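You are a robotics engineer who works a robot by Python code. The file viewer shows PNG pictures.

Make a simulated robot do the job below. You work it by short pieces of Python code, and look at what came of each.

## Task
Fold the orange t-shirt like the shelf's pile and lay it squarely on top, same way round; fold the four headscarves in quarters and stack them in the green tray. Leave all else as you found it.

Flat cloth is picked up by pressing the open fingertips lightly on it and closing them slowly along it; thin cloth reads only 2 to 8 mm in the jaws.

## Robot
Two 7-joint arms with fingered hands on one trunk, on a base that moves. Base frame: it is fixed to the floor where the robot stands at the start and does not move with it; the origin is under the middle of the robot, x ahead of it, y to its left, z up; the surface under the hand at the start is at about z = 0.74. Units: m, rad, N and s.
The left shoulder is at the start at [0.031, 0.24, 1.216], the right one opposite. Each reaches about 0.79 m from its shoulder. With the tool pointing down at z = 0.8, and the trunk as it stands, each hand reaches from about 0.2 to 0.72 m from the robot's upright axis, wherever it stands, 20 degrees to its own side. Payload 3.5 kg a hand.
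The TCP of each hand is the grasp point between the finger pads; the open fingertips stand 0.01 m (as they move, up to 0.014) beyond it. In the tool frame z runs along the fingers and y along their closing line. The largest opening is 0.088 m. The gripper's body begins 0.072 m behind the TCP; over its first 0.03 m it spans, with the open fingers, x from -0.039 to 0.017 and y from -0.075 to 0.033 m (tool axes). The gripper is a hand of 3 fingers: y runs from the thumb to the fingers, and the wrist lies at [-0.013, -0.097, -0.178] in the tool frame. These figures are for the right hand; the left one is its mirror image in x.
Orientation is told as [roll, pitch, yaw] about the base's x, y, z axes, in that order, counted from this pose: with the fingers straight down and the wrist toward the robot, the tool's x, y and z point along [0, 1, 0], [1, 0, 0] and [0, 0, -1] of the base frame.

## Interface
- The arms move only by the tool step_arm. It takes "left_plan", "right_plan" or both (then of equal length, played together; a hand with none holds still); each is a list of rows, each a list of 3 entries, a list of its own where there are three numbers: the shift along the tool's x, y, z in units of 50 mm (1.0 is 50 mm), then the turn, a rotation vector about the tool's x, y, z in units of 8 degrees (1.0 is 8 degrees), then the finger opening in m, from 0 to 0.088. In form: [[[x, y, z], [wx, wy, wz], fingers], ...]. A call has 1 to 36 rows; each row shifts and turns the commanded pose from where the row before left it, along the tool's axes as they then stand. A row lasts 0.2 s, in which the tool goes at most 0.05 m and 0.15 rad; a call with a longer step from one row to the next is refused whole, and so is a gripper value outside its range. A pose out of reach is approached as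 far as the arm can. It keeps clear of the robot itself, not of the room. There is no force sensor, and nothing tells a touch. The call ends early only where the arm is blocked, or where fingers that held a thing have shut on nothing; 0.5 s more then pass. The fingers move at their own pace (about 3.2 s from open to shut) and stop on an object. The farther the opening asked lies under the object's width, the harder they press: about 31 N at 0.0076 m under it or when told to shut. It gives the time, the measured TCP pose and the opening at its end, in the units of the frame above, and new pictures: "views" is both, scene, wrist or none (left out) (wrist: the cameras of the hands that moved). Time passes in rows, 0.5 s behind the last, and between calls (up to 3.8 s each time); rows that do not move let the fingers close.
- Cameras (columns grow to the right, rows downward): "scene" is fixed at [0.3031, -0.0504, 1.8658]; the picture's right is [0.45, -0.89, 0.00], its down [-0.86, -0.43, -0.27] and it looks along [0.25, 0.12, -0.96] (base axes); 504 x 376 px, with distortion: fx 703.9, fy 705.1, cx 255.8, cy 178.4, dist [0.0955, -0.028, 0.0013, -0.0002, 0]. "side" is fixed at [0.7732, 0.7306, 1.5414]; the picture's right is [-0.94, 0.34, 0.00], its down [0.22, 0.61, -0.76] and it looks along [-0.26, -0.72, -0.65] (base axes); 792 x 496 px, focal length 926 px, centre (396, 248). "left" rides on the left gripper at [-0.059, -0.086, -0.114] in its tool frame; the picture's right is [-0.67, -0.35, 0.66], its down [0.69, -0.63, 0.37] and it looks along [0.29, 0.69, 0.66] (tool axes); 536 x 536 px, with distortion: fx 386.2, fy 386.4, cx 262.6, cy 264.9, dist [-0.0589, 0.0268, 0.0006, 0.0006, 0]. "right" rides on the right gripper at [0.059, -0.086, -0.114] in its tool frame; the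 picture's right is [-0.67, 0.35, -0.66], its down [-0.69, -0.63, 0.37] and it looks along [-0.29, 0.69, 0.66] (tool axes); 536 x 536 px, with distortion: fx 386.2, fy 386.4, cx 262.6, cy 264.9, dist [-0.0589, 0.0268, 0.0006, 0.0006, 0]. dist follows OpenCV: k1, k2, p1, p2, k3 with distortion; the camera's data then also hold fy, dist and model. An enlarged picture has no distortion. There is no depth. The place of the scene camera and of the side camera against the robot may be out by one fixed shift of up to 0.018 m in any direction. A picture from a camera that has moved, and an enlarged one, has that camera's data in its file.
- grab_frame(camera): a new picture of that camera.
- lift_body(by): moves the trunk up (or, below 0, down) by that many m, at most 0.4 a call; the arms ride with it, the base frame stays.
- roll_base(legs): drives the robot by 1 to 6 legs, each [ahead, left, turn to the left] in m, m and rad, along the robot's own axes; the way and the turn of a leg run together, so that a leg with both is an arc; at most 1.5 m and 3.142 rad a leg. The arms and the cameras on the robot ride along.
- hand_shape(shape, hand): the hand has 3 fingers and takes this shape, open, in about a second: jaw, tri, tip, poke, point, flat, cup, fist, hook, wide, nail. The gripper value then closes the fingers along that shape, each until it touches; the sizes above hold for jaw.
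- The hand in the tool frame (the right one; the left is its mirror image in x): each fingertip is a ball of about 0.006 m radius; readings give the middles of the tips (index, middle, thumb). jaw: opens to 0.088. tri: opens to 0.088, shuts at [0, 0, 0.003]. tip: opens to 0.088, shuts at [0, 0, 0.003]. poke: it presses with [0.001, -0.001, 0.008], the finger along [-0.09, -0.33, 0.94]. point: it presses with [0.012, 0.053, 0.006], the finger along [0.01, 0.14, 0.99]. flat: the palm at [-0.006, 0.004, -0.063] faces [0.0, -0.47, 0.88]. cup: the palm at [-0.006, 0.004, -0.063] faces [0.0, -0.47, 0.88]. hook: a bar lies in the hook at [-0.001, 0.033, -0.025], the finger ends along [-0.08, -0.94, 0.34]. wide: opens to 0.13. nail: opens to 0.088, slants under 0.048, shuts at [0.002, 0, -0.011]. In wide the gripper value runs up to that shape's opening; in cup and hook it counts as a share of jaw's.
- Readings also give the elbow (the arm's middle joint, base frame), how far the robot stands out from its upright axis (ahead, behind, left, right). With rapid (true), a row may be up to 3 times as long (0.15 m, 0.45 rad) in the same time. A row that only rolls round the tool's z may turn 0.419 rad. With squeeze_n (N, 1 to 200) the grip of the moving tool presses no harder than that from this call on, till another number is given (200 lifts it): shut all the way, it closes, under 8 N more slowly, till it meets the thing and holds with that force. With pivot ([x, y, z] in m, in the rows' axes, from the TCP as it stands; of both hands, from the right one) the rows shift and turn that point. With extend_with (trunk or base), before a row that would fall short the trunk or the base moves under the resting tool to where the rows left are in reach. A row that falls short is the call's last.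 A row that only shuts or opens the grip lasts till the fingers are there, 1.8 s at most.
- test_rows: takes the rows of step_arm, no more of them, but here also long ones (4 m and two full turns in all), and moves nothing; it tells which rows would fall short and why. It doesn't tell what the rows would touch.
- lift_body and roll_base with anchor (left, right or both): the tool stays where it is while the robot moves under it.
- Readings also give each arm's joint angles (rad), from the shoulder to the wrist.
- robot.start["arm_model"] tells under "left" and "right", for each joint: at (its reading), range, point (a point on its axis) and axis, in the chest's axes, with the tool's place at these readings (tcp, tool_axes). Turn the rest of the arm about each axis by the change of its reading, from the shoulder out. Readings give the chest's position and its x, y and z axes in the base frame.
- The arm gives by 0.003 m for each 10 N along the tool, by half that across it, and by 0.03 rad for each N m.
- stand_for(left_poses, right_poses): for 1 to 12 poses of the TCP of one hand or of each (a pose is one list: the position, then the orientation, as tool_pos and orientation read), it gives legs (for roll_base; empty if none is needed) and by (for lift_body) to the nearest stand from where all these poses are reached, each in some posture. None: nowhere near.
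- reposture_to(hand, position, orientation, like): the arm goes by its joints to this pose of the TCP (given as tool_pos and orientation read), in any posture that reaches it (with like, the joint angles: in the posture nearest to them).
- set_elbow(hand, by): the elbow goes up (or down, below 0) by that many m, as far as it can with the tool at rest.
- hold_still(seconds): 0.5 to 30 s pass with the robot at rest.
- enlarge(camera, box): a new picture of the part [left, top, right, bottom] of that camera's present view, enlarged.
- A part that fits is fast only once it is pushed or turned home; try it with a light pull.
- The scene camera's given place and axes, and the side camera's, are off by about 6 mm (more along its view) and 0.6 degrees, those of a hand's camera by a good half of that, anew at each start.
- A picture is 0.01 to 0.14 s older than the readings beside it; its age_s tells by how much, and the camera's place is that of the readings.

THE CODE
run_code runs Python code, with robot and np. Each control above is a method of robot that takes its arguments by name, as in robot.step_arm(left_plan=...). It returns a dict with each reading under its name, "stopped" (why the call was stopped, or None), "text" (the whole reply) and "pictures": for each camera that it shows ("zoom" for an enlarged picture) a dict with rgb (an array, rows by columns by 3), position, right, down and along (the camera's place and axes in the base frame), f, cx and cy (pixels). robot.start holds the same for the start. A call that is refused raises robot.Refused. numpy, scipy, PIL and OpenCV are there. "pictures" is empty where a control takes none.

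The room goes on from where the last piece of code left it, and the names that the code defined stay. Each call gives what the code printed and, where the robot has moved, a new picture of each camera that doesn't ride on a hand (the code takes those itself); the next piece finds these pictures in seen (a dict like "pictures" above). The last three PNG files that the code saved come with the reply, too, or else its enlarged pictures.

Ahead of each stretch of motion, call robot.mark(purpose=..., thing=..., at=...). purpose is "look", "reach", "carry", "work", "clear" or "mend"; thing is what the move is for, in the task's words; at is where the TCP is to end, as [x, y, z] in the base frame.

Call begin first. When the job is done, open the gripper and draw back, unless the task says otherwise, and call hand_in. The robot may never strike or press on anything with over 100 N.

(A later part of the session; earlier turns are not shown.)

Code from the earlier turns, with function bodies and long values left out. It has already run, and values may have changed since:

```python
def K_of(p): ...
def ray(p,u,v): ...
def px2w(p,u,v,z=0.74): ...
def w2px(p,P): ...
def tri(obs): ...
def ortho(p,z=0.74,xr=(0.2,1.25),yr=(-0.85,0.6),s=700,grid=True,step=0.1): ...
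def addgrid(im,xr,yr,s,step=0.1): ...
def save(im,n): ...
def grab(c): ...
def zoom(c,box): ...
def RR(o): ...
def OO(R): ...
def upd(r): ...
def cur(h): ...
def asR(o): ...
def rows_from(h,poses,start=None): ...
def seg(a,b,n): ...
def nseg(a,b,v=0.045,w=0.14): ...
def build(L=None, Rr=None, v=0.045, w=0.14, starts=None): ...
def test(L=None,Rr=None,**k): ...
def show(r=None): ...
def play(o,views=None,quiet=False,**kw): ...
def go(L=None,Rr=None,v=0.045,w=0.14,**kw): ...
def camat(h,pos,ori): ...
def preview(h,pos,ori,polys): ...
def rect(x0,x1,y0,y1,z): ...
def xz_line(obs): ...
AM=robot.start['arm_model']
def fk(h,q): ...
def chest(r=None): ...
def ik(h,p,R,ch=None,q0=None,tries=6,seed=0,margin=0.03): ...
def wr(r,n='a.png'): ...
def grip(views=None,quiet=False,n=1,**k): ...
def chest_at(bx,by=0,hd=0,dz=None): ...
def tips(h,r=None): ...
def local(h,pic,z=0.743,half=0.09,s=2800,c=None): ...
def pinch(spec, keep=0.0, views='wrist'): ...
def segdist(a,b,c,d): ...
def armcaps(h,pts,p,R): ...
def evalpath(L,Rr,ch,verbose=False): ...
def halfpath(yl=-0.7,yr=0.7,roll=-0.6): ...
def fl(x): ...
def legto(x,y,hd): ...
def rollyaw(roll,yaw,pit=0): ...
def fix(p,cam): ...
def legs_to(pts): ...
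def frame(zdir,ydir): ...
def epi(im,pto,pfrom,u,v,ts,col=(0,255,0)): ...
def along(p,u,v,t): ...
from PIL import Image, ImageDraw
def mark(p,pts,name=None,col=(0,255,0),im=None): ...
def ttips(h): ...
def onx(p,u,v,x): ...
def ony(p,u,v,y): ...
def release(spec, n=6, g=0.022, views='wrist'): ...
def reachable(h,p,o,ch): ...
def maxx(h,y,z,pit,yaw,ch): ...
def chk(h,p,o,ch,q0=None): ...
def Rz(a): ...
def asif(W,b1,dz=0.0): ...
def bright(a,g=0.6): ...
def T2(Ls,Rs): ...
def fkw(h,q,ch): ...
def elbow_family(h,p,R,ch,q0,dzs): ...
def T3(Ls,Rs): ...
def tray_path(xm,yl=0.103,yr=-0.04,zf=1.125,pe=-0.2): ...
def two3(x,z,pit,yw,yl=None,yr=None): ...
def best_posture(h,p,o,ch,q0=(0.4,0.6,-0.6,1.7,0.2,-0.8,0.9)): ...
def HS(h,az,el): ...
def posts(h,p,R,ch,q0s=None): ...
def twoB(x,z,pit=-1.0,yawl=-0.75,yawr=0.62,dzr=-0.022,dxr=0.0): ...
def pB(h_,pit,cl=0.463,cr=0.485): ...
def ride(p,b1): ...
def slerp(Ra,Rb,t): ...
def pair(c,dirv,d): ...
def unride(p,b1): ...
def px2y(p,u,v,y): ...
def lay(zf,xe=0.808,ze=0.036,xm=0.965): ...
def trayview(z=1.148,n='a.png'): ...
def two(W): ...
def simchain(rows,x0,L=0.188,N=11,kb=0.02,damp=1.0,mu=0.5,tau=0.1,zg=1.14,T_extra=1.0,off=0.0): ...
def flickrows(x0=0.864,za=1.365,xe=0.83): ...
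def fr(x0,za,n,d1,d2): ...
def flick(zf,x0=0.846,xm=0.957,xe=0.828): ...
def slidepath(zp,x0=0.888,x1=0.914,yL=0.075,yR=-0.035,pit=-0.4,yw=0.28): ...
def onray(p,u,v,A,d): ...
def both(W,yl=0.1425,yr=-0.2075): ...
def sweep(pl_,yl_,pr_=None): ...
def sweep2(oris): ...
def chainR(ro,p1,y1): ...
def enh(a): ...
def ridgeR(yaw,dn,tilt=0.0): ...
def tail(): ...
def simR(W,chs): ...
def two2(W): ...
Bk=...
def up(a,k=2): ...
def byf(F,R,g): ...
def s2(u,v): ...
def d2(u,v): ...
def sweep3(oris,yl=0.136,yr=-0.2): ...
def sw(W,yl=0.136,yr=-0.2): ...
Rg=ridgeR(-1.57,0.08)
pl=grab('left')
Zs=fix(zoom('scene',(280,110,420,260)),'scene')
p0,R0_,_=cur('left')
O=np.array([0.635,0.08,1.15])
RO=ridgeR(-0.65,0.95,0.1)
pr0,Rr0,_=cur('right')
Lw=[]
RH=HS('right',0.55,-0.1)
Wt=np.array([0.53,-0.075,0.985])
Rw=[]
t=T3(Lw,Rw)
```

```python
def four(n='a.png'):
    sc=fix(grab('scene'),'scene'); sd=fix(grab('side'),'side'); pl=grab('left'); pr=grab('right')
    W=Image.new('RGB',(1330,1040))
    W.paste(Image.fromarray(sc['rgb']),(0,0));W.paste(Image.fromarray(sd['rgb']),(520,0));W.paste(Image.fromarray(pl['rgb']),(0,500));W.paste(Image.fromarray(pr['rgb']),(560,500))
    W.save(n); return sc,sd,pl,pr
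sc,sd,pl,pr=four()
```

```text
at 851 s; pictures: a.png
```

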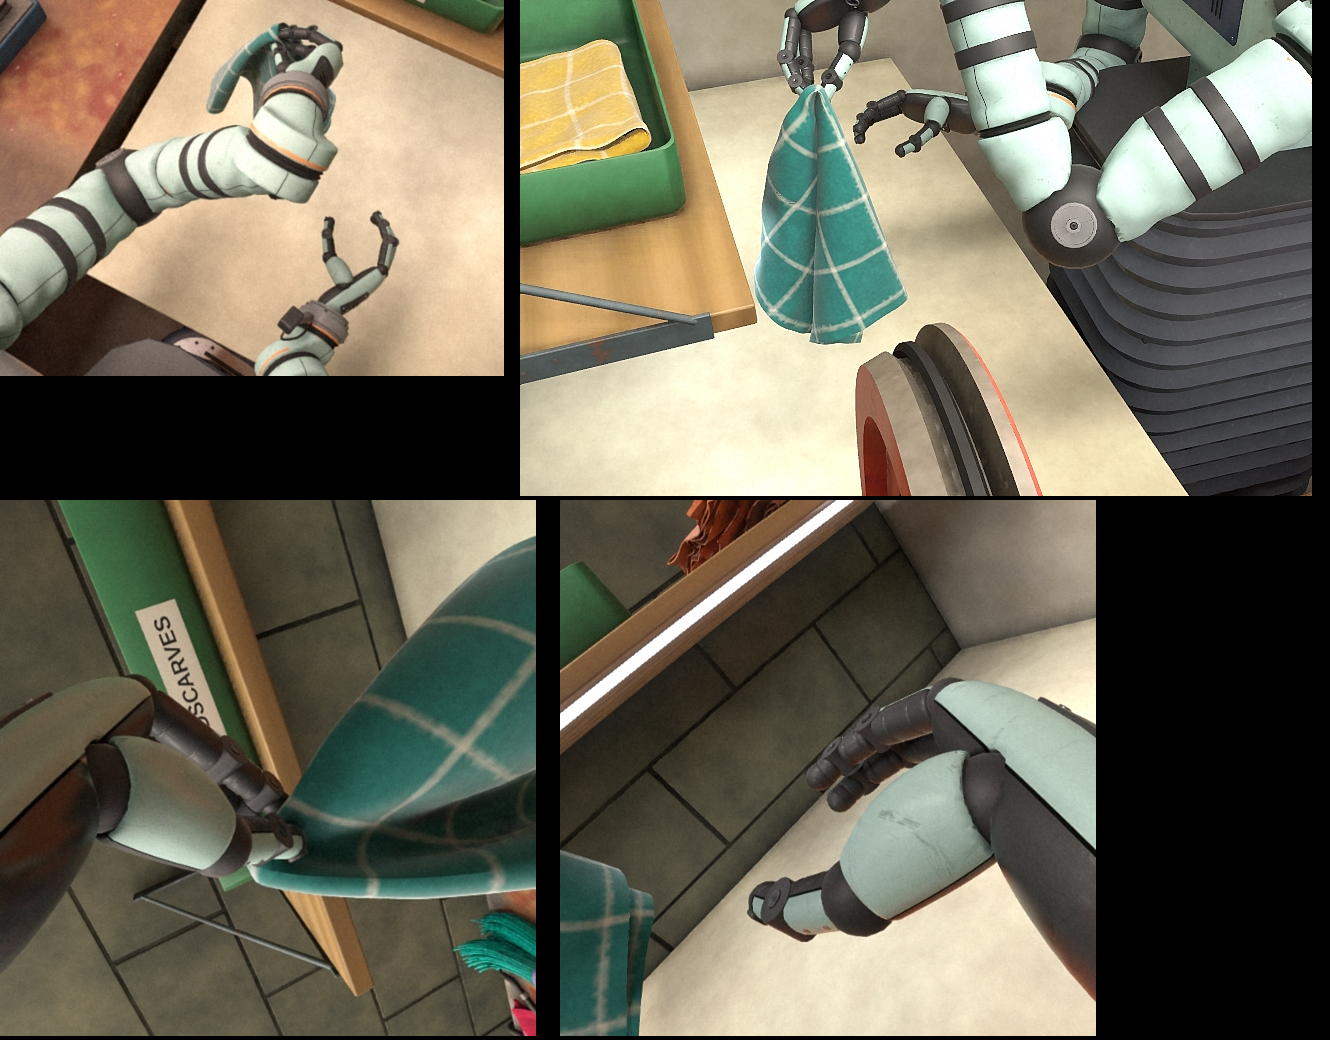

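```python
A=cur('left')[0]
zr=zoom('right',(0,320,180,500)); zl=zoom('left',(300,0,536,236))
save(np.hstack([enh(zr['rgb']),enh(zl['rgb'])]),'a.png')
for d in (0.155,0.165,0.175): print(d,onray(pr,52,368,A,d))
for uv,d in (((365,198),0.065),((430,115),0.115)): print(onray(pl,*uv,A,d))
```

```text
0.155 [array([0.63 , 0.006, 1.011]), array([0.63 , 0.006, 1.011])]
0.165 [array([ 0.581, -0.007,  1.02 ]), array([0.679, 0.019, 1.002])]
0.175 [array([ 0.556, -0.014,  1.025]), array([0.704, 0.026, 0.997])]
[array([0.604, 0.038, 1.111]), array([0.631, 0.043, 1.096])]
[array([0.539, 0.02 , 1.135]), array([0.641, 0.022, 1.05 ])]
at 851 s; pictures: a.png
```

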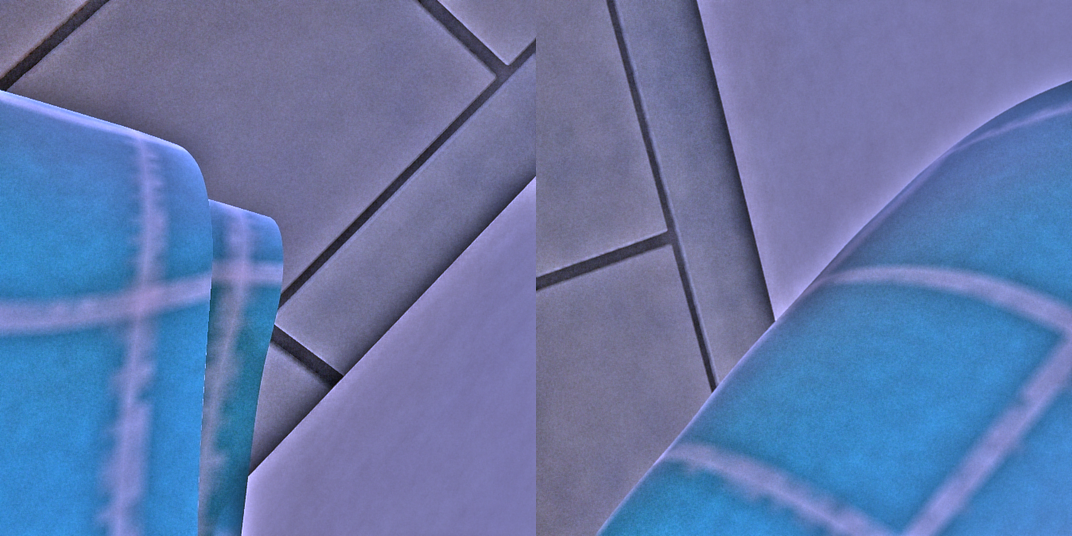

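```python
Zs=fix(zoom('scene',(190,10,360,150)),'scene'); Zd=fix(zoom('side',(200,60,420,360)),'side')
o=np.array(pr['position']); pts=[along(pr,52,368,t) for t in np.arange(0.18,0.36,0.02)]; print(np.round(pts,3))
im=mark(Zs,pts); im=mark(Zs,tips('left'),col=(255,0,0),im=im); im=mark(Zs,tips('right'),col=(255,0,0),im=im); im.resize((1008,752)).save('a.png')
im=mark(Zd,pts); im=mark(Zd,tips('left'),col=(255,0,0),im=im); im=mark(Zd,tips('right'),col=(255,0,0),im=im); im.resize((1188,744)).save('b.png')
big=Image.new('RGB',(800,800)); big.paste(Image.fromarray(enh(pl['rgb'])),(0,200)); d=ImageDraw.Draw(big)
for u,v in w2px(pl,np.array(pts)): d.ellipse([u-3,v+197,u+3,v+203],outline=(0,255,0))
big.save('c.png'); print(w2px(pl,np.array(pts)).round())
```

```text
[[ 0.565 -0.012  1.023]
 [ 0.584 -0.007  1.02 ]
 [ 0.603 -0.001  1.016]
 [ 0.622  0.004  1.012]
 [ 0.641  0.009  1.009]
 [ 0.66   0.014  1.005]
 [ 0.679  0.019  1.002]
 [ 0.698  0.024  0.998]
 [ 0.717  0.029  0.994]]
[[-10000. -10000.]
 [-10000. -10000.]
 [   569.     -8.]
 [   528.     30.]
 [   497.     59.]
 [   472.     82.]
 [   453.    100.]
 [   436.    115.]
 [   423.    128.]]
at 851 s; pictures: a.png, b.png, c.png
```

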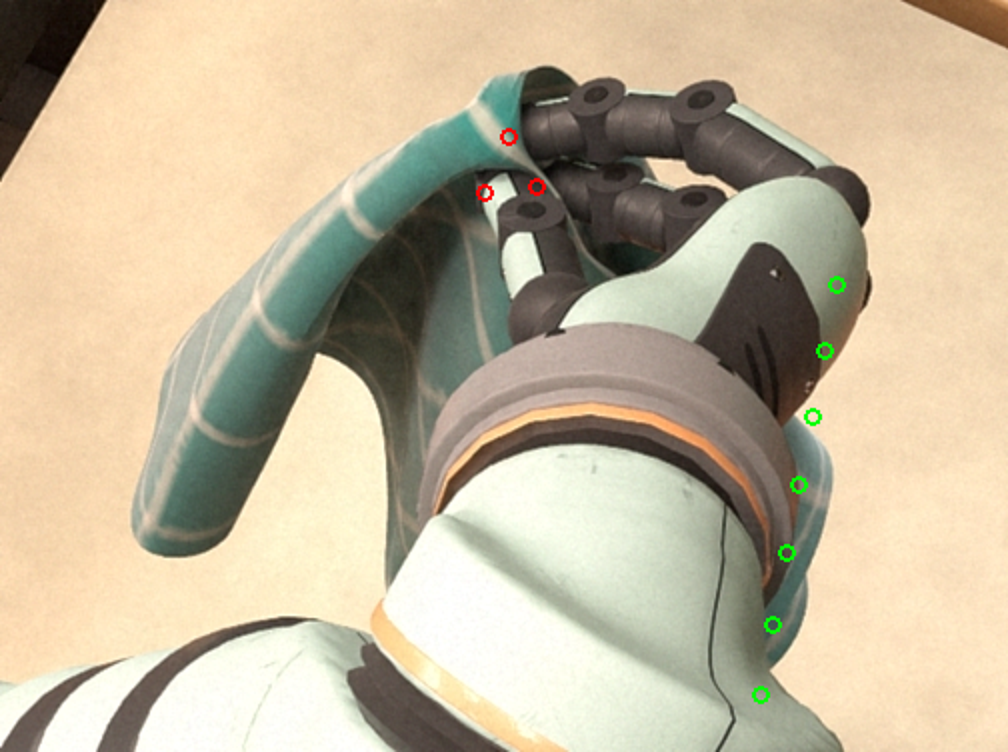

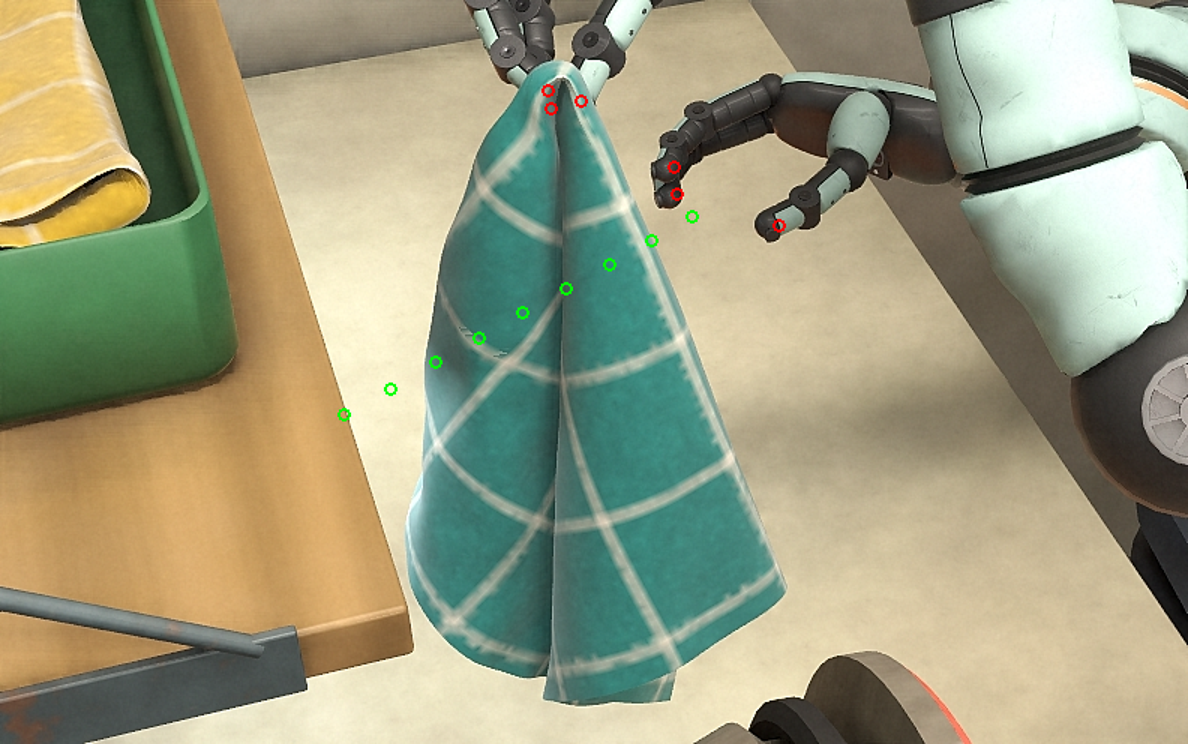

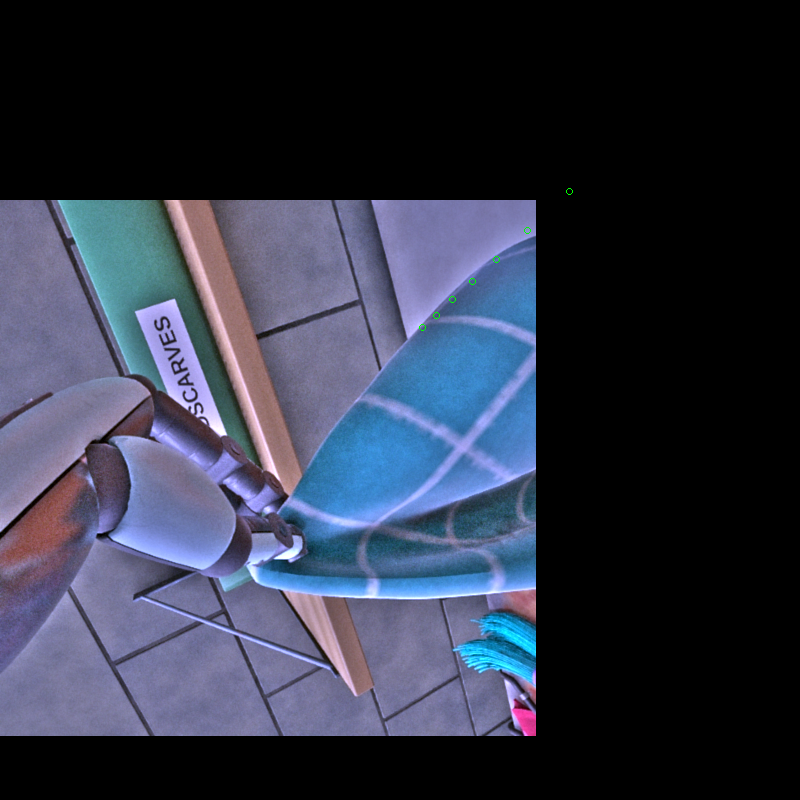

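```python
RH=HS('right',1.45,-0.15); g=0.058
ps=np.array([0.638,-0.04,1.04])
Rw=[((0.59,-0.085,1.01),slerp(cur('right')[1],RH,0.55),g,0.03),(ps,RH,g,0.025)]
t=T3(None,Rw); print(t); print(T3(None,Rw+[((0.645,0.04,1.03),RH,g)]))
if t.startswith('every'):
    robot.mark(purpose='reach',thing='middle crease of the fourth (teal) headscarf, near the hem',at=[float(x) for x in ps])
    r=go(None,Rw,w=0.13)
    sc,sd,pl,pr=four()
```

```text
every row is in reach
every row is in reach
t 853.3 stopped None base [0.1181, -0.0098, -0.097] chest [0.1138, -0.0092, 1.2149] travel [-0.291, 0.164]
  left [0.6361, 0.0804, 1.148] [0.949, 0.059, -0.567] w 0.0 elb [0.432, 0.182, 1.042] q [0.958, 0.129, -0.396, 2.016, 0.901, -2.866, 0.768]
  right [0.6388, -0.0388, 1.0394] [1.424, -0.004, -0.115] w 0.0573 elb [0.346, -0.431, 1.088] q [0.927, 0.784, -1.094, 1.782, 2.829, 0.244, -0.351]
at 854 s; pictures: scene, side, a.png
```

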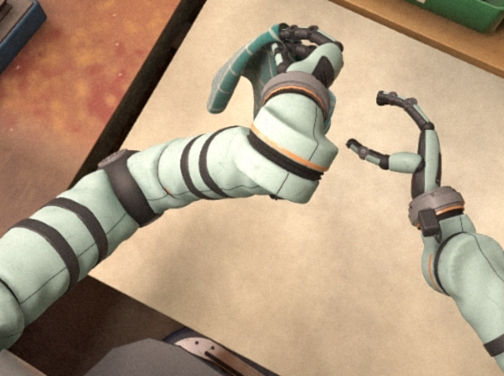

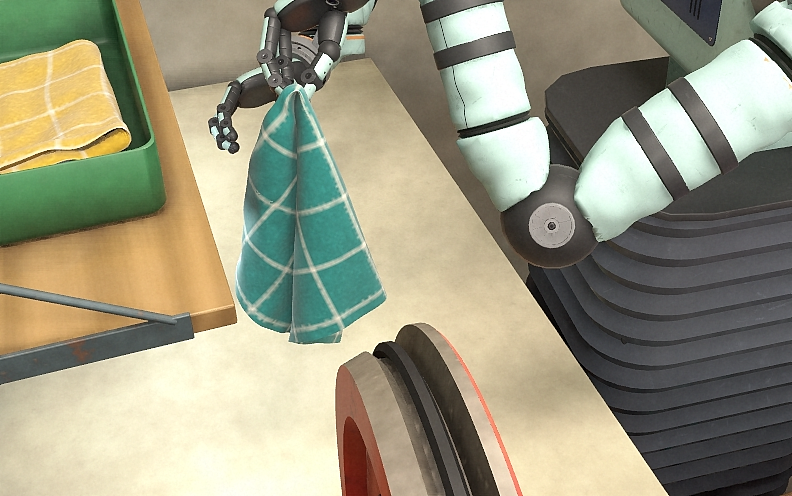

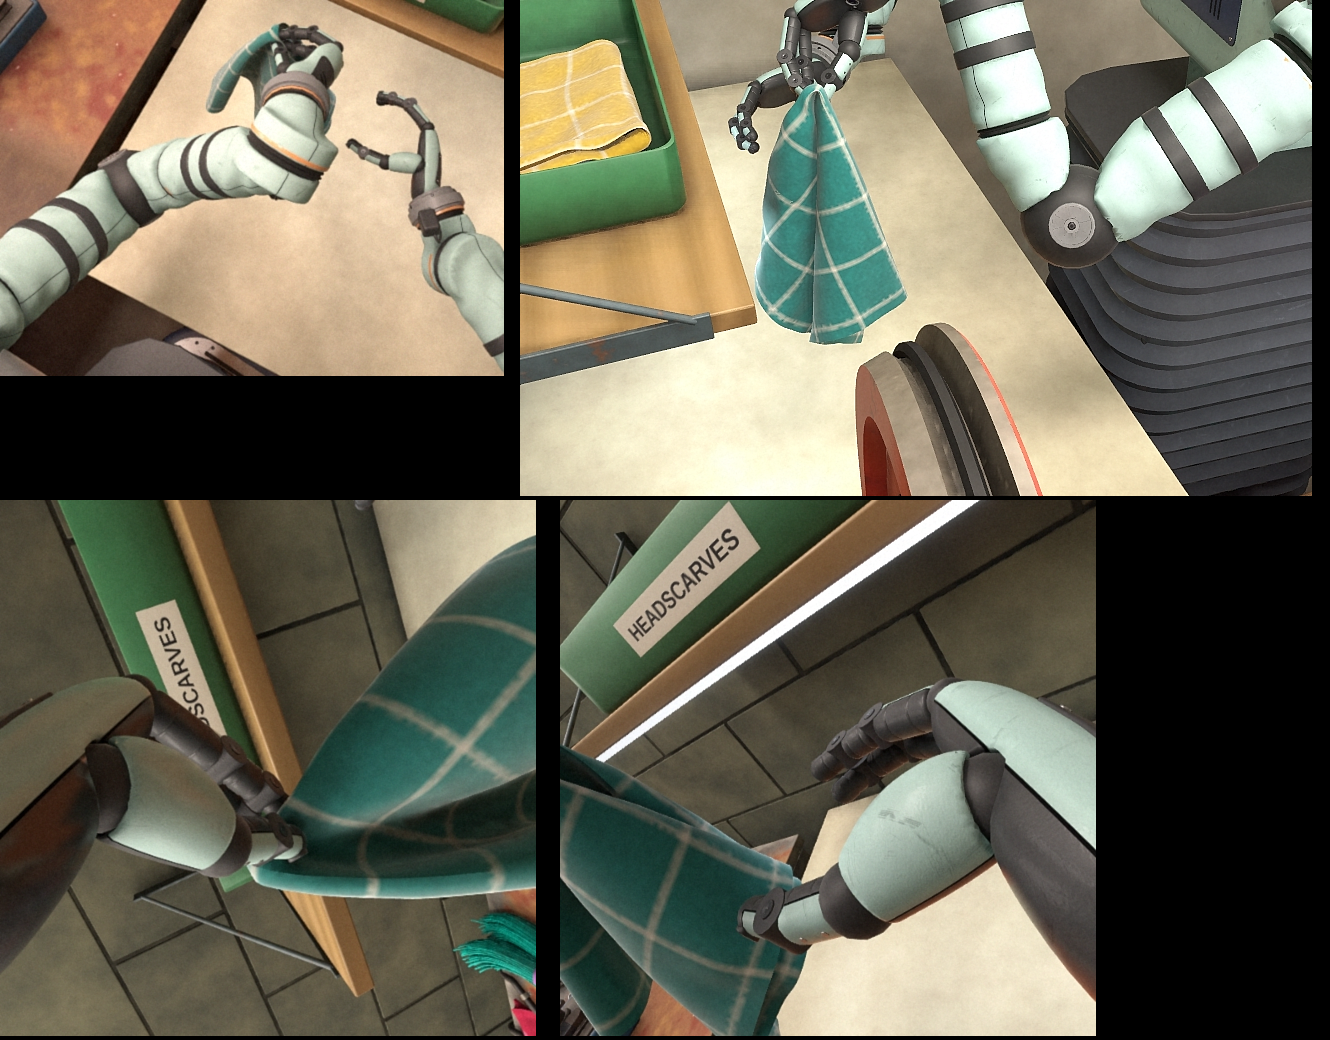

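```python
pr_old=zr; zr=zoom('right',(0,236,300,536)); zl=zoom('left',(300,0,536,236))
save(up(enh(zr['rgb']),1.6),'a.png'); save(up(enh(zl['rgb']),1.6),'b.png')
Zs=fix(zoom('scene',(280,50,400,170)),'scene'); save(up(Zs['rgb'],1.6),'c.png')
```

```text
at 854 s; pictures: a.png, b.png, c.png
```

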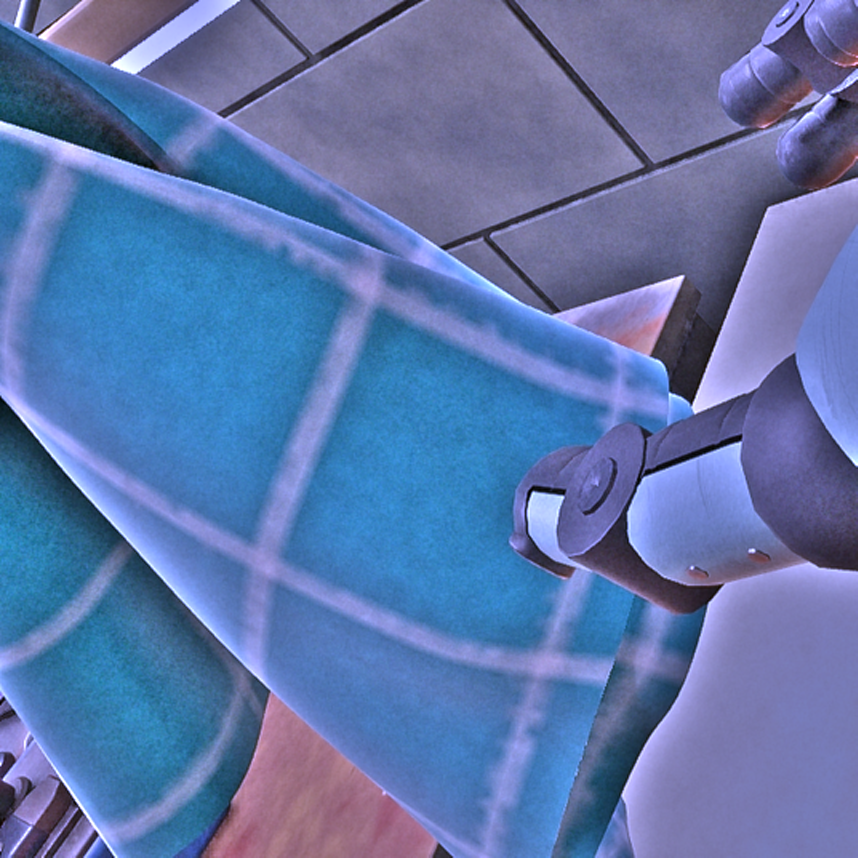

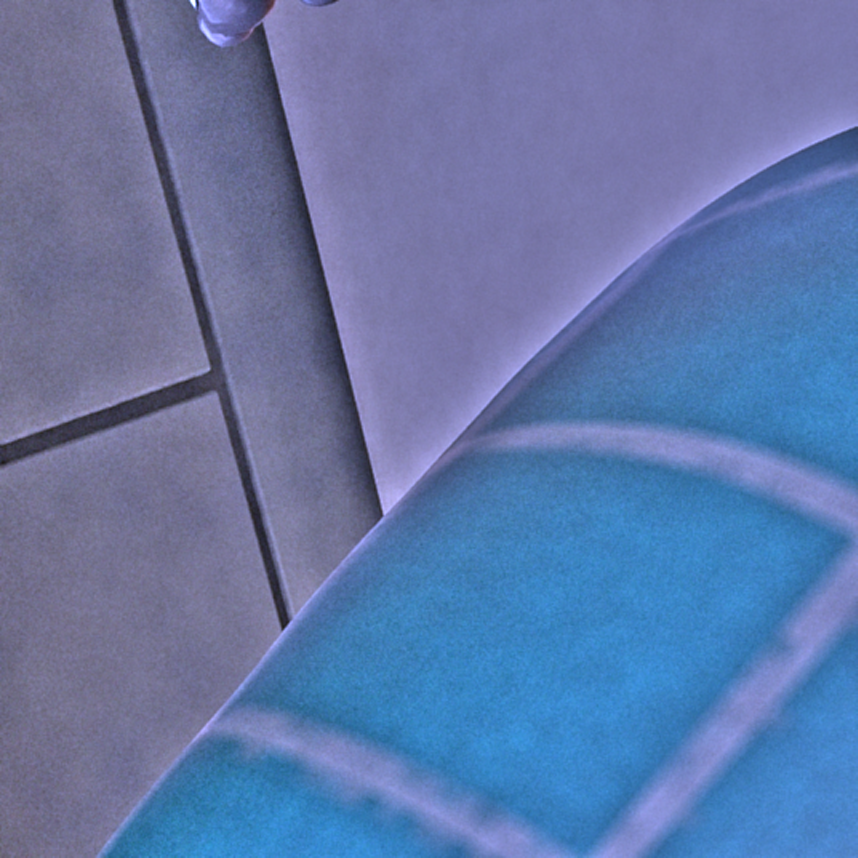

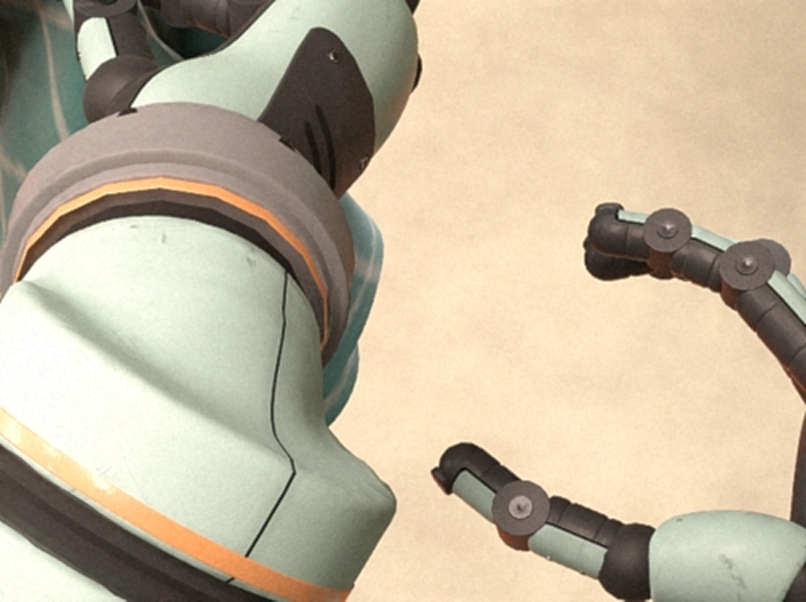

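```python
k=1.6
res={}
for n,o in (('c2',[(zr,60/k,160/k),(zl,215/k,728/k)]),('c3',[(zr,370/k,280/k),(zl,452/k,448/k)]),('c4',[(zr,617/k,398/k),(zl,670/k,238/k)]),('c4old',[(zr,617/k,398/k),(pr_old,143,140)]),('t3',[(zr,263/k,565/k),(zl,865/k,522/k)]),('t4',[(zr,543/k,663/k),(pr_old,143,305)])):
    P,r=tri(o);res[n]=P;print(n,P.round(3),r.round(4),round(np.linalg.norm(P-cur('left')[0]),3))
pp=w2px(Zs,tips('right'))*k; print(pp); off=(np.array([468,470])-pp[2])/k
for uv in ((345,198),(383,245),(365,275),(355,350),(330,425)): print(uv,px2w(Zs,*(np.array(uv)/k-off),z=1.0).round(3))
print(tips('right'))
```

```text
c2 [0.63  0.041 1.101] [0.0027 0.0027] 0.061
c3 [0.64  0.023 1.057] [0.0025 0.0025] 0.108
c4 [0.648 0.008 1.012] [0.002 0.002] 0.155
c4old [0.653 0.014 1.009] [0.0001 0.0001] 0.155
t3 [0.605 0.043 1.038] [0.0002 0.0002] 0.12
t4 [0.612 0.023 0.995] [0.0004 0.0004] 0.165
[[583.5391 235.3795]
 [584.466  263.9205]
 [434.8048 471.8704]]
(345, 198) [0.671 0.03  1.   ]
(383, 245) [0.663 0.016 1.   ]
(365, 275) [0.654 0.016 1.   ]
(355, 350) [0.634 0.01  1.   ]
(330, 425) [0.612 0.007 1.   ]
[[ 0.6739 -0.0389  1.0443]
 [ 0.6737 -0.0419  1.0293]
 [ 0.6029 -0.0317  1.0386]]
at 854 s; pictures: none, as the robot has not moved
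```

```python
RH=HS('right',1.8,-0.2); g=0.058
Pg=np.array([0.646,0.015,1.029])+RH[:,2]*0.021
pre=Pg-RH[:,2]*0.04
t=T3(None,[(pre,RH,g),(Pg,RH,g)]); print(t,Pg,pre)
if t.startswith('every'):
    robot.mark(purpose='reach',thing='middle crease of the fourth (teal) headscarf, near the hem',at=[float(x) for x in Pg])
    o=build(None,[(pre,RH,g,0.02),(Pg,RH,g,0.012)],w=0.12)['right']
    o=o+seg((Pg,RH,g),(Pg,RH,0.0),11)+[(Pg,RH,0.0)]*3
    r=play({'right':o},views='wrist')
    sc,sd,pl,pr=four(); print(ttips('right'),np.linalg.norm(cur('left')[0]-cur('right')[0]))
```

```text
every row is in reach [0.6413 0.035  1.0248] [ 0.6502 -0.0031  1.0328]
t 861.7 stopped None base [0.1181, -0.0098, -0.097] chest [0.1139, -0.0089, 1.2153] travel [-0.291, 0.164]
  left [0.6361, 0.0806, 1.1479] [0.949, 0.059, -0.567] w 0.0 elb [0.432, 0.182, 1.042] q [0.956, 0.129, -0.398, 2.016, 0.901, -2.864, 0.77]
  right [0.6416, 0.0355, 1.0251] [1.374, 0.005, 0.229] w 0.0 elb [0.394, -0.368, 1.099] q [1.094, 0.578, -1.176, 1.429, 2.662, -0.248, 0.052]
[[ 0.0045  0.0036  0.0042]
 [-0.0101 -0.0005  0.0046]
 [ 0.0012 -0.0069  0.004 ]] 0.13093548029468563
at 862 s; pictures: scene, side, a.png
```

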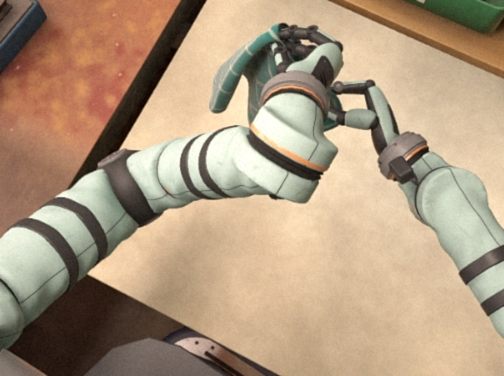

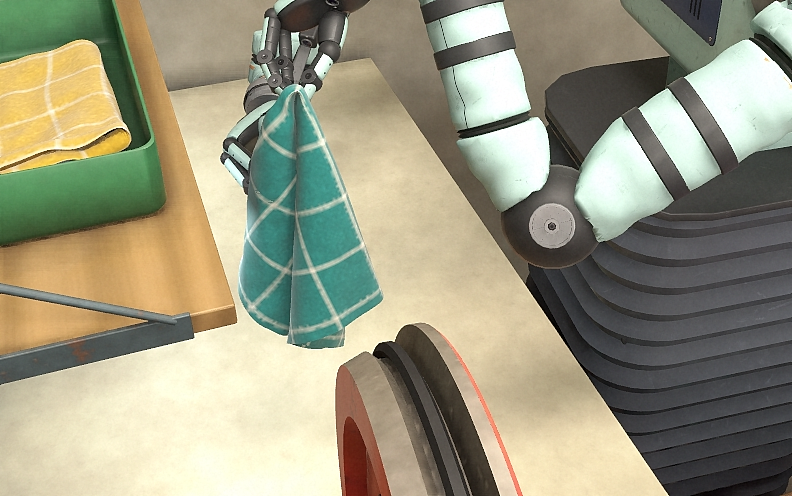

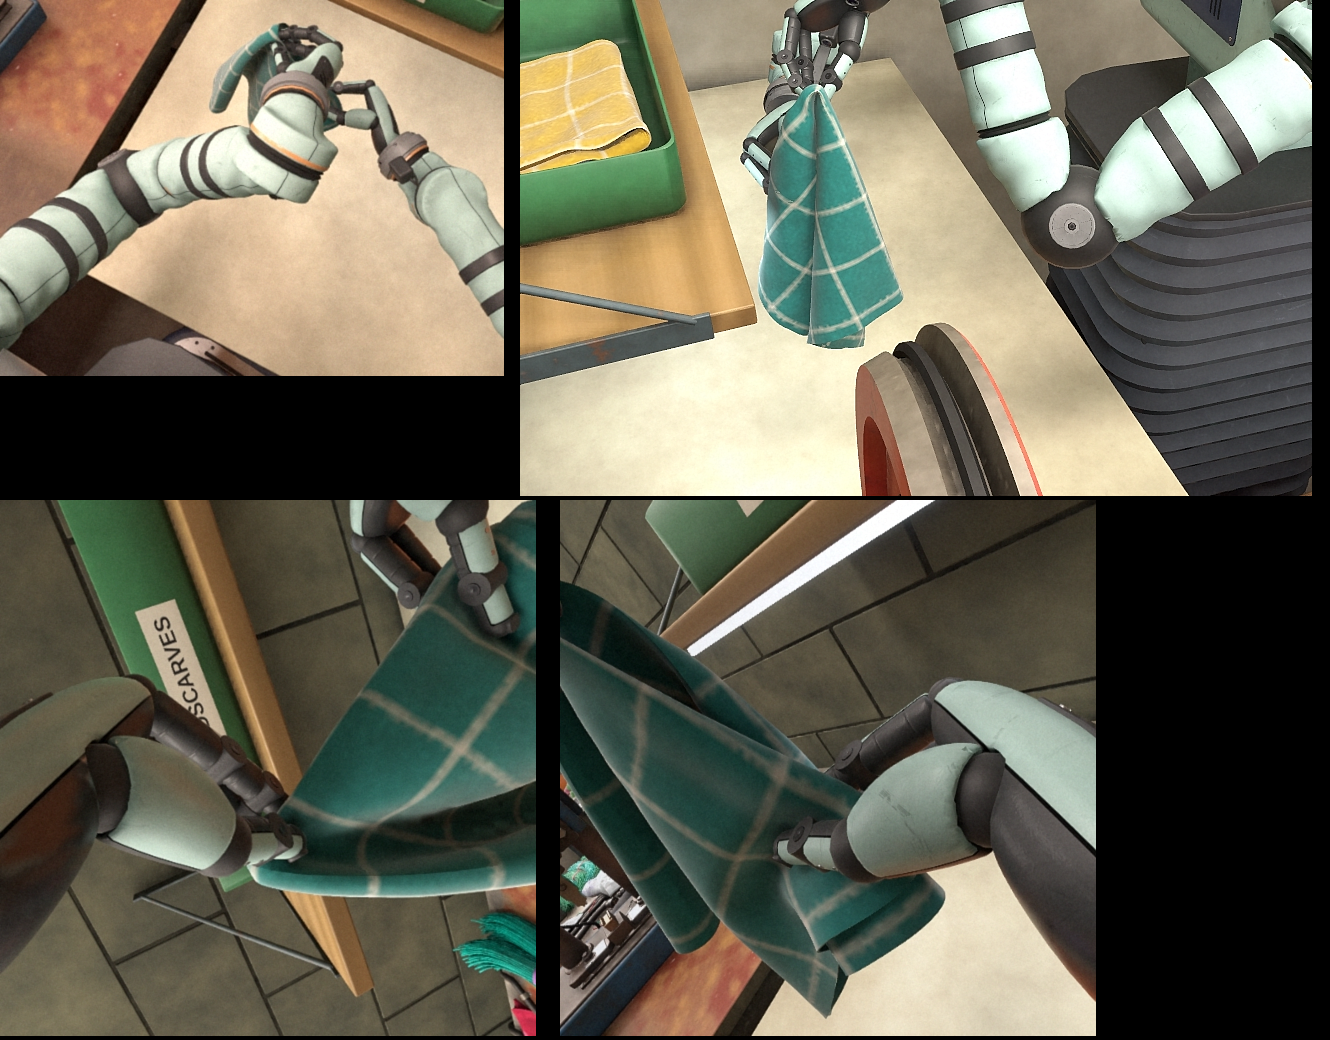

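```python
pl0,Rl0,_=cur('left'); pr0,Rr0,_=cur('right')
u0=pl0-pr0; d0=np.linalg.norm(u0); u0/=d0
u1=np.array([0,1.0,0.06]);u1/=np.linalg.norm(u1); d1=0.134; pl1=np.array([0.638,0.085,1.16])
Rl1=RR((0,-0.75,-0.45)); Rr1=RR((0,-0.75,0.55)); ang=np.arccos(u0@u1)
Lw=[];Rw=[]
for t in np.linspace(0,1,7)[1:]:
    ku=t**1.5
    u=(np.sin((1-ku)*ang)*u0+np.sin(ku*ang)*u1)/np.sin(ang)
    a=pl0+(pl1-pl0)*t; b=a-u*(d0-0.003*np.sin(np.pi*t)+(d1-d0)*t**2)
    Lw.append((a,slerp(Rl0,Rl1,min(1,t*1.3)),0,0.02));Rw.append((b,slerp(Rr0,Rr1,t),0,0.02));print(a.round(3),b.round(3))
print(T3(Lw,Rw)); evalpath(Lw,Rw,chest(),True);
```

```text
[0.636 0.081 1.15 ] [0.642 0.027 1.032]
[0.637 0.082 1.152] [0.641 0.012 1.044]
[0.637 0.083 1.154] [ 0.641 -0.006  1.061]
[0.637 0.084 1.156] [ 0.64  -0.024  1.084]
[0.638 0.084 1.158] [ 0.639 -0.04   1.114]
[0.638 0.085 1.16 ] [ 0.638 -0.049  1.152]
every row is in reach
(np.float64(0.0), np.float64(0.0), np.float64(0.08)) [0.44 0.21 1.04] [ 0.41 -0.38  1.14] [ 0.92  0.22 -0.34  2.12  0.94 -2.65  0.81] [ 1.23  0.67 -1.34  1.55  2.54 -0.04  0.01]
(np.float64(0.0), np.float64(0.0), np.float64(0.079)) [0.43 0.25 1.03] [ 0.42 -0.39  1.2 ] [ 0.87  0.32 -0.29  2.21  0.94 -2.39  0.84] [ 1.44  0.76 -1.58  1.68  2.47  0.21 -0.06]
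(np.float64(0.0), np.float64(0.0), np.float64(0.079)) [0.41 0.28 1.02] [ 0.42 -0.39  1.27] [ 0.77  0.39 -0.22  2.28  0.9  -2.07  0.82] [ 1.67  0.81 -1.82  1.8   2.49  0.44 -0.22]
(np.float64(0.0), np.float64(0.0), np.float64(0.08)) [0.39 0.3  1.  ] [ 0.41 -0.38  1.32] [ 0.65  0.41 -0.13  2.32  0.84 -1.74  0.78] [ 1.88  0.83 -1.99  1.91  2.54  0.64 -0.43]
(np.float64(0.0), np.float64(0.0), np.float64(0.082)) [0.37 0.3  0.98] [ 0.4  -0.36  1.37] [ 0.57  0.4  -0.08  2.33  0.81 -1.54  0.74] [ 2.06  0.83 -2.12  2.01  2.6   0.81 -0.65]
(np.float64(0.0), np.float64(0.0), np.float64(0.084)) [0.37 0.3  0.99] [ 0.38 -0.34  1.41] [ 0.58  0.4  -0.07  2.33  0.82 -1.55  0.74] [ 2.24  0.81 -2.21  2.09  2.66  0.96 -0.86]
at 862 s; pictures: scene, side
```

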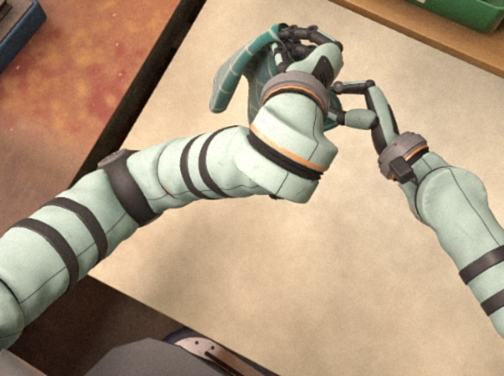

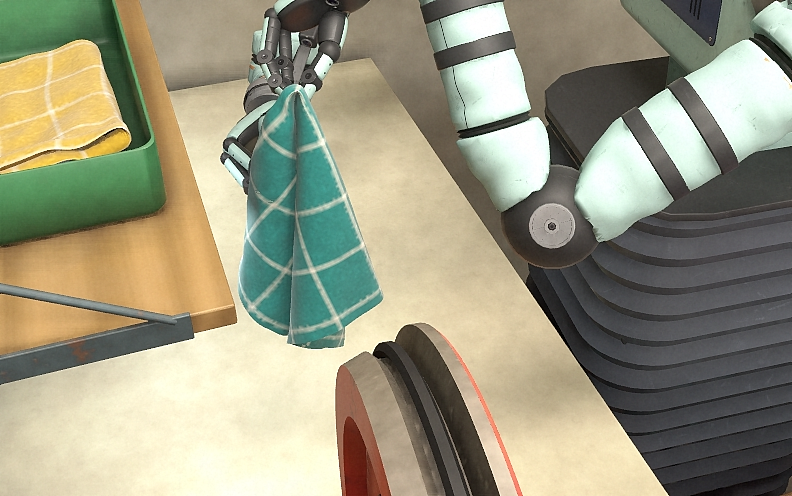

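```python
print(A if isinstance(A,list) else 'A overwritten')
b2=(0.143,0.036,0.0)
yl,yr=0.098,-0.036
Afar=[(0.78,1.42,0.008,-1.33,-1.15,0.25,0.035),(0.88,1.41,0.008,-1.3,-1.15,0.22,0.03),(0.963,1.365,0.008,-1.28,-1.15,0.2,0.025)]
La,Ra=two2(Afar); Lb,Rb=two2(Bk)
up1L=(unride((0.695,yl+0.01,1.428),b2),Rz(-0.097)@RR((0,-1.33,-0.3)),0,0.03); up1R=(unride((0.695,yr+0.01,1.42),b2),Rz(-0.097)@RR((0,-1.1,0.38)),0,0.03)
print(up1L[0],up1R[0])
midL=((0.635,0.05,1.30),slerp(Rl1,up1L[1],0.5),0,0.03); midR=((0.628,-0.084,1.292),slerp(Rr1,up1R[1],0.5),0,0.03)
print(T3(Lw+[midL,up1L],Rw+[midR,up1R]))
LL=Lw+[midL,up1L]+asif(La+Lb,b2); RRr=Rw+[midR,up1R]+asif(Ra+Rb,b2)
print(T3(LL,RRr)); evalpath(LL,RRr,chest(),True);
print(np.array(AM['right']['range']).T)
```

```text
A overwritten
[0.6745 0.0084 1.428 ] [ 0.6615 -0.125   1.42  ]
every row is in reach
left hand would fall short: row 25 (row 25: the arm is stretched; short by 0.007 m and 0.0 rad; another posture of the arm reaches | right hand would fall short: row 25 (row 25: the arm is stretched; short by 0.004 m and 0.0 rad; another posture of the arm reache
(np.float64(0.0), np.float64(0.0), np.float64(0.08)) [0.44 0.21 1.04] [ 0.41 -0.38  1.14] [ 0.92  0.22 -0.34  2.12  0.94 -2.65  0.81] [ 1.23  0.67 -1.34  1.55  2.54 -0.04  0.01]
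(np.float64(0.0), np.float64(0.0), np.float64(0.079)) [0.43 0.25 1.03] [ 0.42 -0.39  1.2 ] [ 0.87  0.32 -0.29  2.21  0.94 -2.39  0.84] [ 1.44  0.76 -1.58  1.68  2.47  0.21 -0.06]
(np.float64(0.0), np.float64(0.0), np.float64(0.079)) [0.41 0.28 1.02] [ 0.42 -0.39  1.27] [ 0.77  0.39 -0.22  2.28  0.9  -2.07  0.82] [ 1.67  0.81 -1.82  1.8   2.49  0.44 -0.22]
(np.float64(0.0), np.float64(0.0), np.float64(0.08)) [0.39 0.3  1.  ] [ 0.41 -0.38  1.32] [ 0.65  0.41 -0.13  2.32  0.84 -1.74  0.78] [ 1.88  0.83 -1.99  1.91  2.54  0.64 -0.43]
(np.float64(0.0), np.float64(0.0), np.float64(0.082)) [0.37 0.3  0.98] [ 0.4  -0.36  1.37] [ 0.57  0.4  -0.08  2.33  0.81 -1.54  0.74] [ 2.06  0.83 -2.12  2.01  2.6   0.81 -0.65]
(np.float64(0.0), np.float64(0.0), np.float64(0.084)) [0.37 0.3  0.99] [ 0.38 -0.34  1.41] [ 0.58  0.4  -0.07  2.33  0.82 -1.55  0.74] [ 2.24  0.81 -2.21  2.09  2.66  0.96 -0.86]
(np.float64(0.0), np.float64(0.0), np.float64(0.084)) [0.44 0.26 1.04] [ 0.29 -0.35  1.48] [ 0.88  0.33 -0.08  2.32  0.68 -1.6   0.84] [ 2.61  0.95 -2.33  2.18  2.83  0.96 -0.83]
(np.float64(0.0), np.float64(0.007), np.float64(0.066)) [0.48 0.21 1.11] [ 0.24 -0.33  1.52] [ 1.17  0.29 -0.12  2.02  0.37 -1.26  0.78] [ 2.86  0.91 -2.54  1.97  2.83  0.84 -0.58]
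(np.float64(0.0), np.float64(0.007), np.float64(0.042)) [0.49 0.2  1.14] [ 0.3 -0.3  1.5] [ 1.26  0.28 -0.16  1.67  0.19 -0.96  0.76] [ 2.67  0.76 -2.54  1.66  2.83  0.84 -0.52]
(np.float64(0.0), np.float64(0.006), np.float64(0.033)) [0.49 0.18 1.19] [ 0.37 -0.27  1.44] [ 1.43  0.28 -0.18  1.14  0.03 -0.59  0.74] [ 2.41  0.57 -2.54  1.13  2.83  0.59 -0.32]
(np.float64(0.002), np.float64(0.002), np.float64(0.027)) [0.48 0.13 1.28] [ 0.45 -0.22  1.29] [ 1.81  0.09  1.07  0.2  -1.29  0.15  0.46] [ 1.94  0.28 -2.28  0.19  2.56  0.14 -0.02]
(np.float64(0.0), np.float64(0.001), np.float64(0.031)) [0.5  0.19 1.23] [ 0.43 -0.25  1.36] [ 1.55  0.38 -0.6   0.75 -0.22 -0.38  1.31] [ 2.13  0.42 -2.49  0.73  2.83  0.44 -0.25]
(np.float64(0.0), np.float64(0.0), np.float64(0.044)) [0.5  0.24 1.22] [ 0.41 -0.26  1.39] [ 1.51  0.53 -0.77  1.03  0.3  -0.61  1.15] [ 2.23  0.5  -2.51  1.01  2.83  0.47 -0.27]
(np.float64(0.0), np.float64(0.0), np.float64(0.058)) [0.49 0.28 1.23] [ 0.4  -0.35  1.36] [ 1.49  0.68 -0.87  1.29  0.79 -0.91  1.07] [ 2.01  0.8  -1.86  1.28  0.72 -0.45  1.72]
(np.float64(0.0), np.float64(0.0), np.float64(0.073)) [0.49 0.28 1.26] [ 0.4  -0.33  1.39] [ 1.58  0.71 -0.96  1.24  1.37 -1.15  0.85] [ 2.15  0.76 -2.06  1.23  1.94 -0.42  0.67]
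(np.float64(0.0), np.float64(0.0), np.float64(0.071)) [0.49 0.27 1.26] [ 0.4  -0.34  1.38] [ 1.59  0.69 -0.98  1.21  1.57 -1.31  0.8 ] [ 2.09  0.76 -1.95  1.21  2.16 -0.67  0.51]
[[-1.1519 -0.4014 -2.5656  0.0349 -2.8623 -2.8623 -3.002 ]
 [ 2.9671  2.5656  2.5656  2.5133  2.8623  2.8623  3.002 ]]
at 862 s; pictures: scene, side
```

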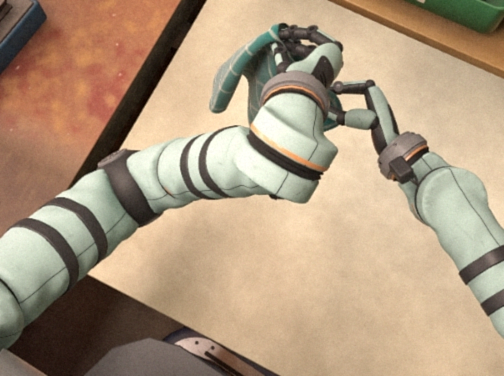

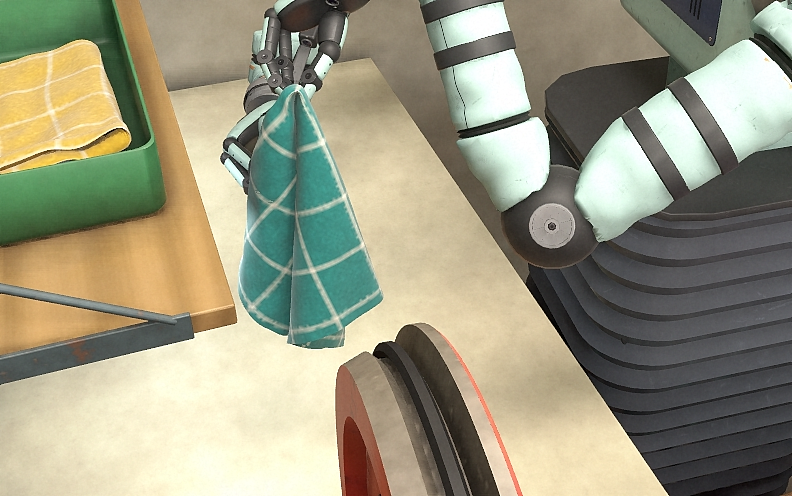

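```python
robot.mark(purpose='work',thing='fourth (teal) headscarf: second fold, crease level between the hands',at=[float(x) for x in Lw[-1][0]])
r=go(Lw,Rw,w=0.1)
```

```text
t 865.8 stopped None base [0.1181, -0.0098, -0.097] chest [0.1129, -0.0078, 1.2154] travel [-0.291, 0.164]
  left [0.637, 0.0851, 1.1601] [0.0, -0.749, -0.45] w 0.0 elb [0.365, 0.2929, 0.983] q [0.578, 0.363, -0.056, 2.328, 0.824, -1.576, 0.717]
  right [0.6376, -0.0472, 1.1522] [-0.012, -0.747, 0.557] w 0.0 elb [0.373, -0.3381, 1.417] q [2.255, 0.798, -2.231, 2.087, 2.667, 0.962, -0.845]
at 866 s; pictures: scene, side
```

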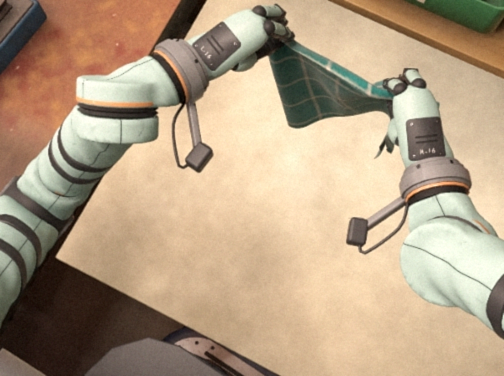

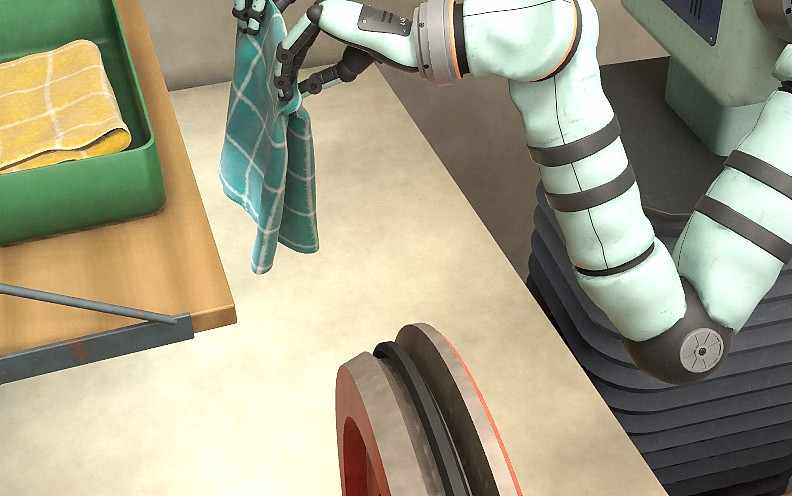

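```python
sc,sd,pl,pr=four(); Zd=fix(zoom('side',(190,0,420,330)),'side'); save(up(Zd['rgb'],1.5),'b.png'); Zs=fix(zoom('scene',(220,0,480,170)),'scene'); save(up(Zs['rgb'],2),'c.png')
```

```text
at 867 s; pictures: a.png, b.png, c.png
```

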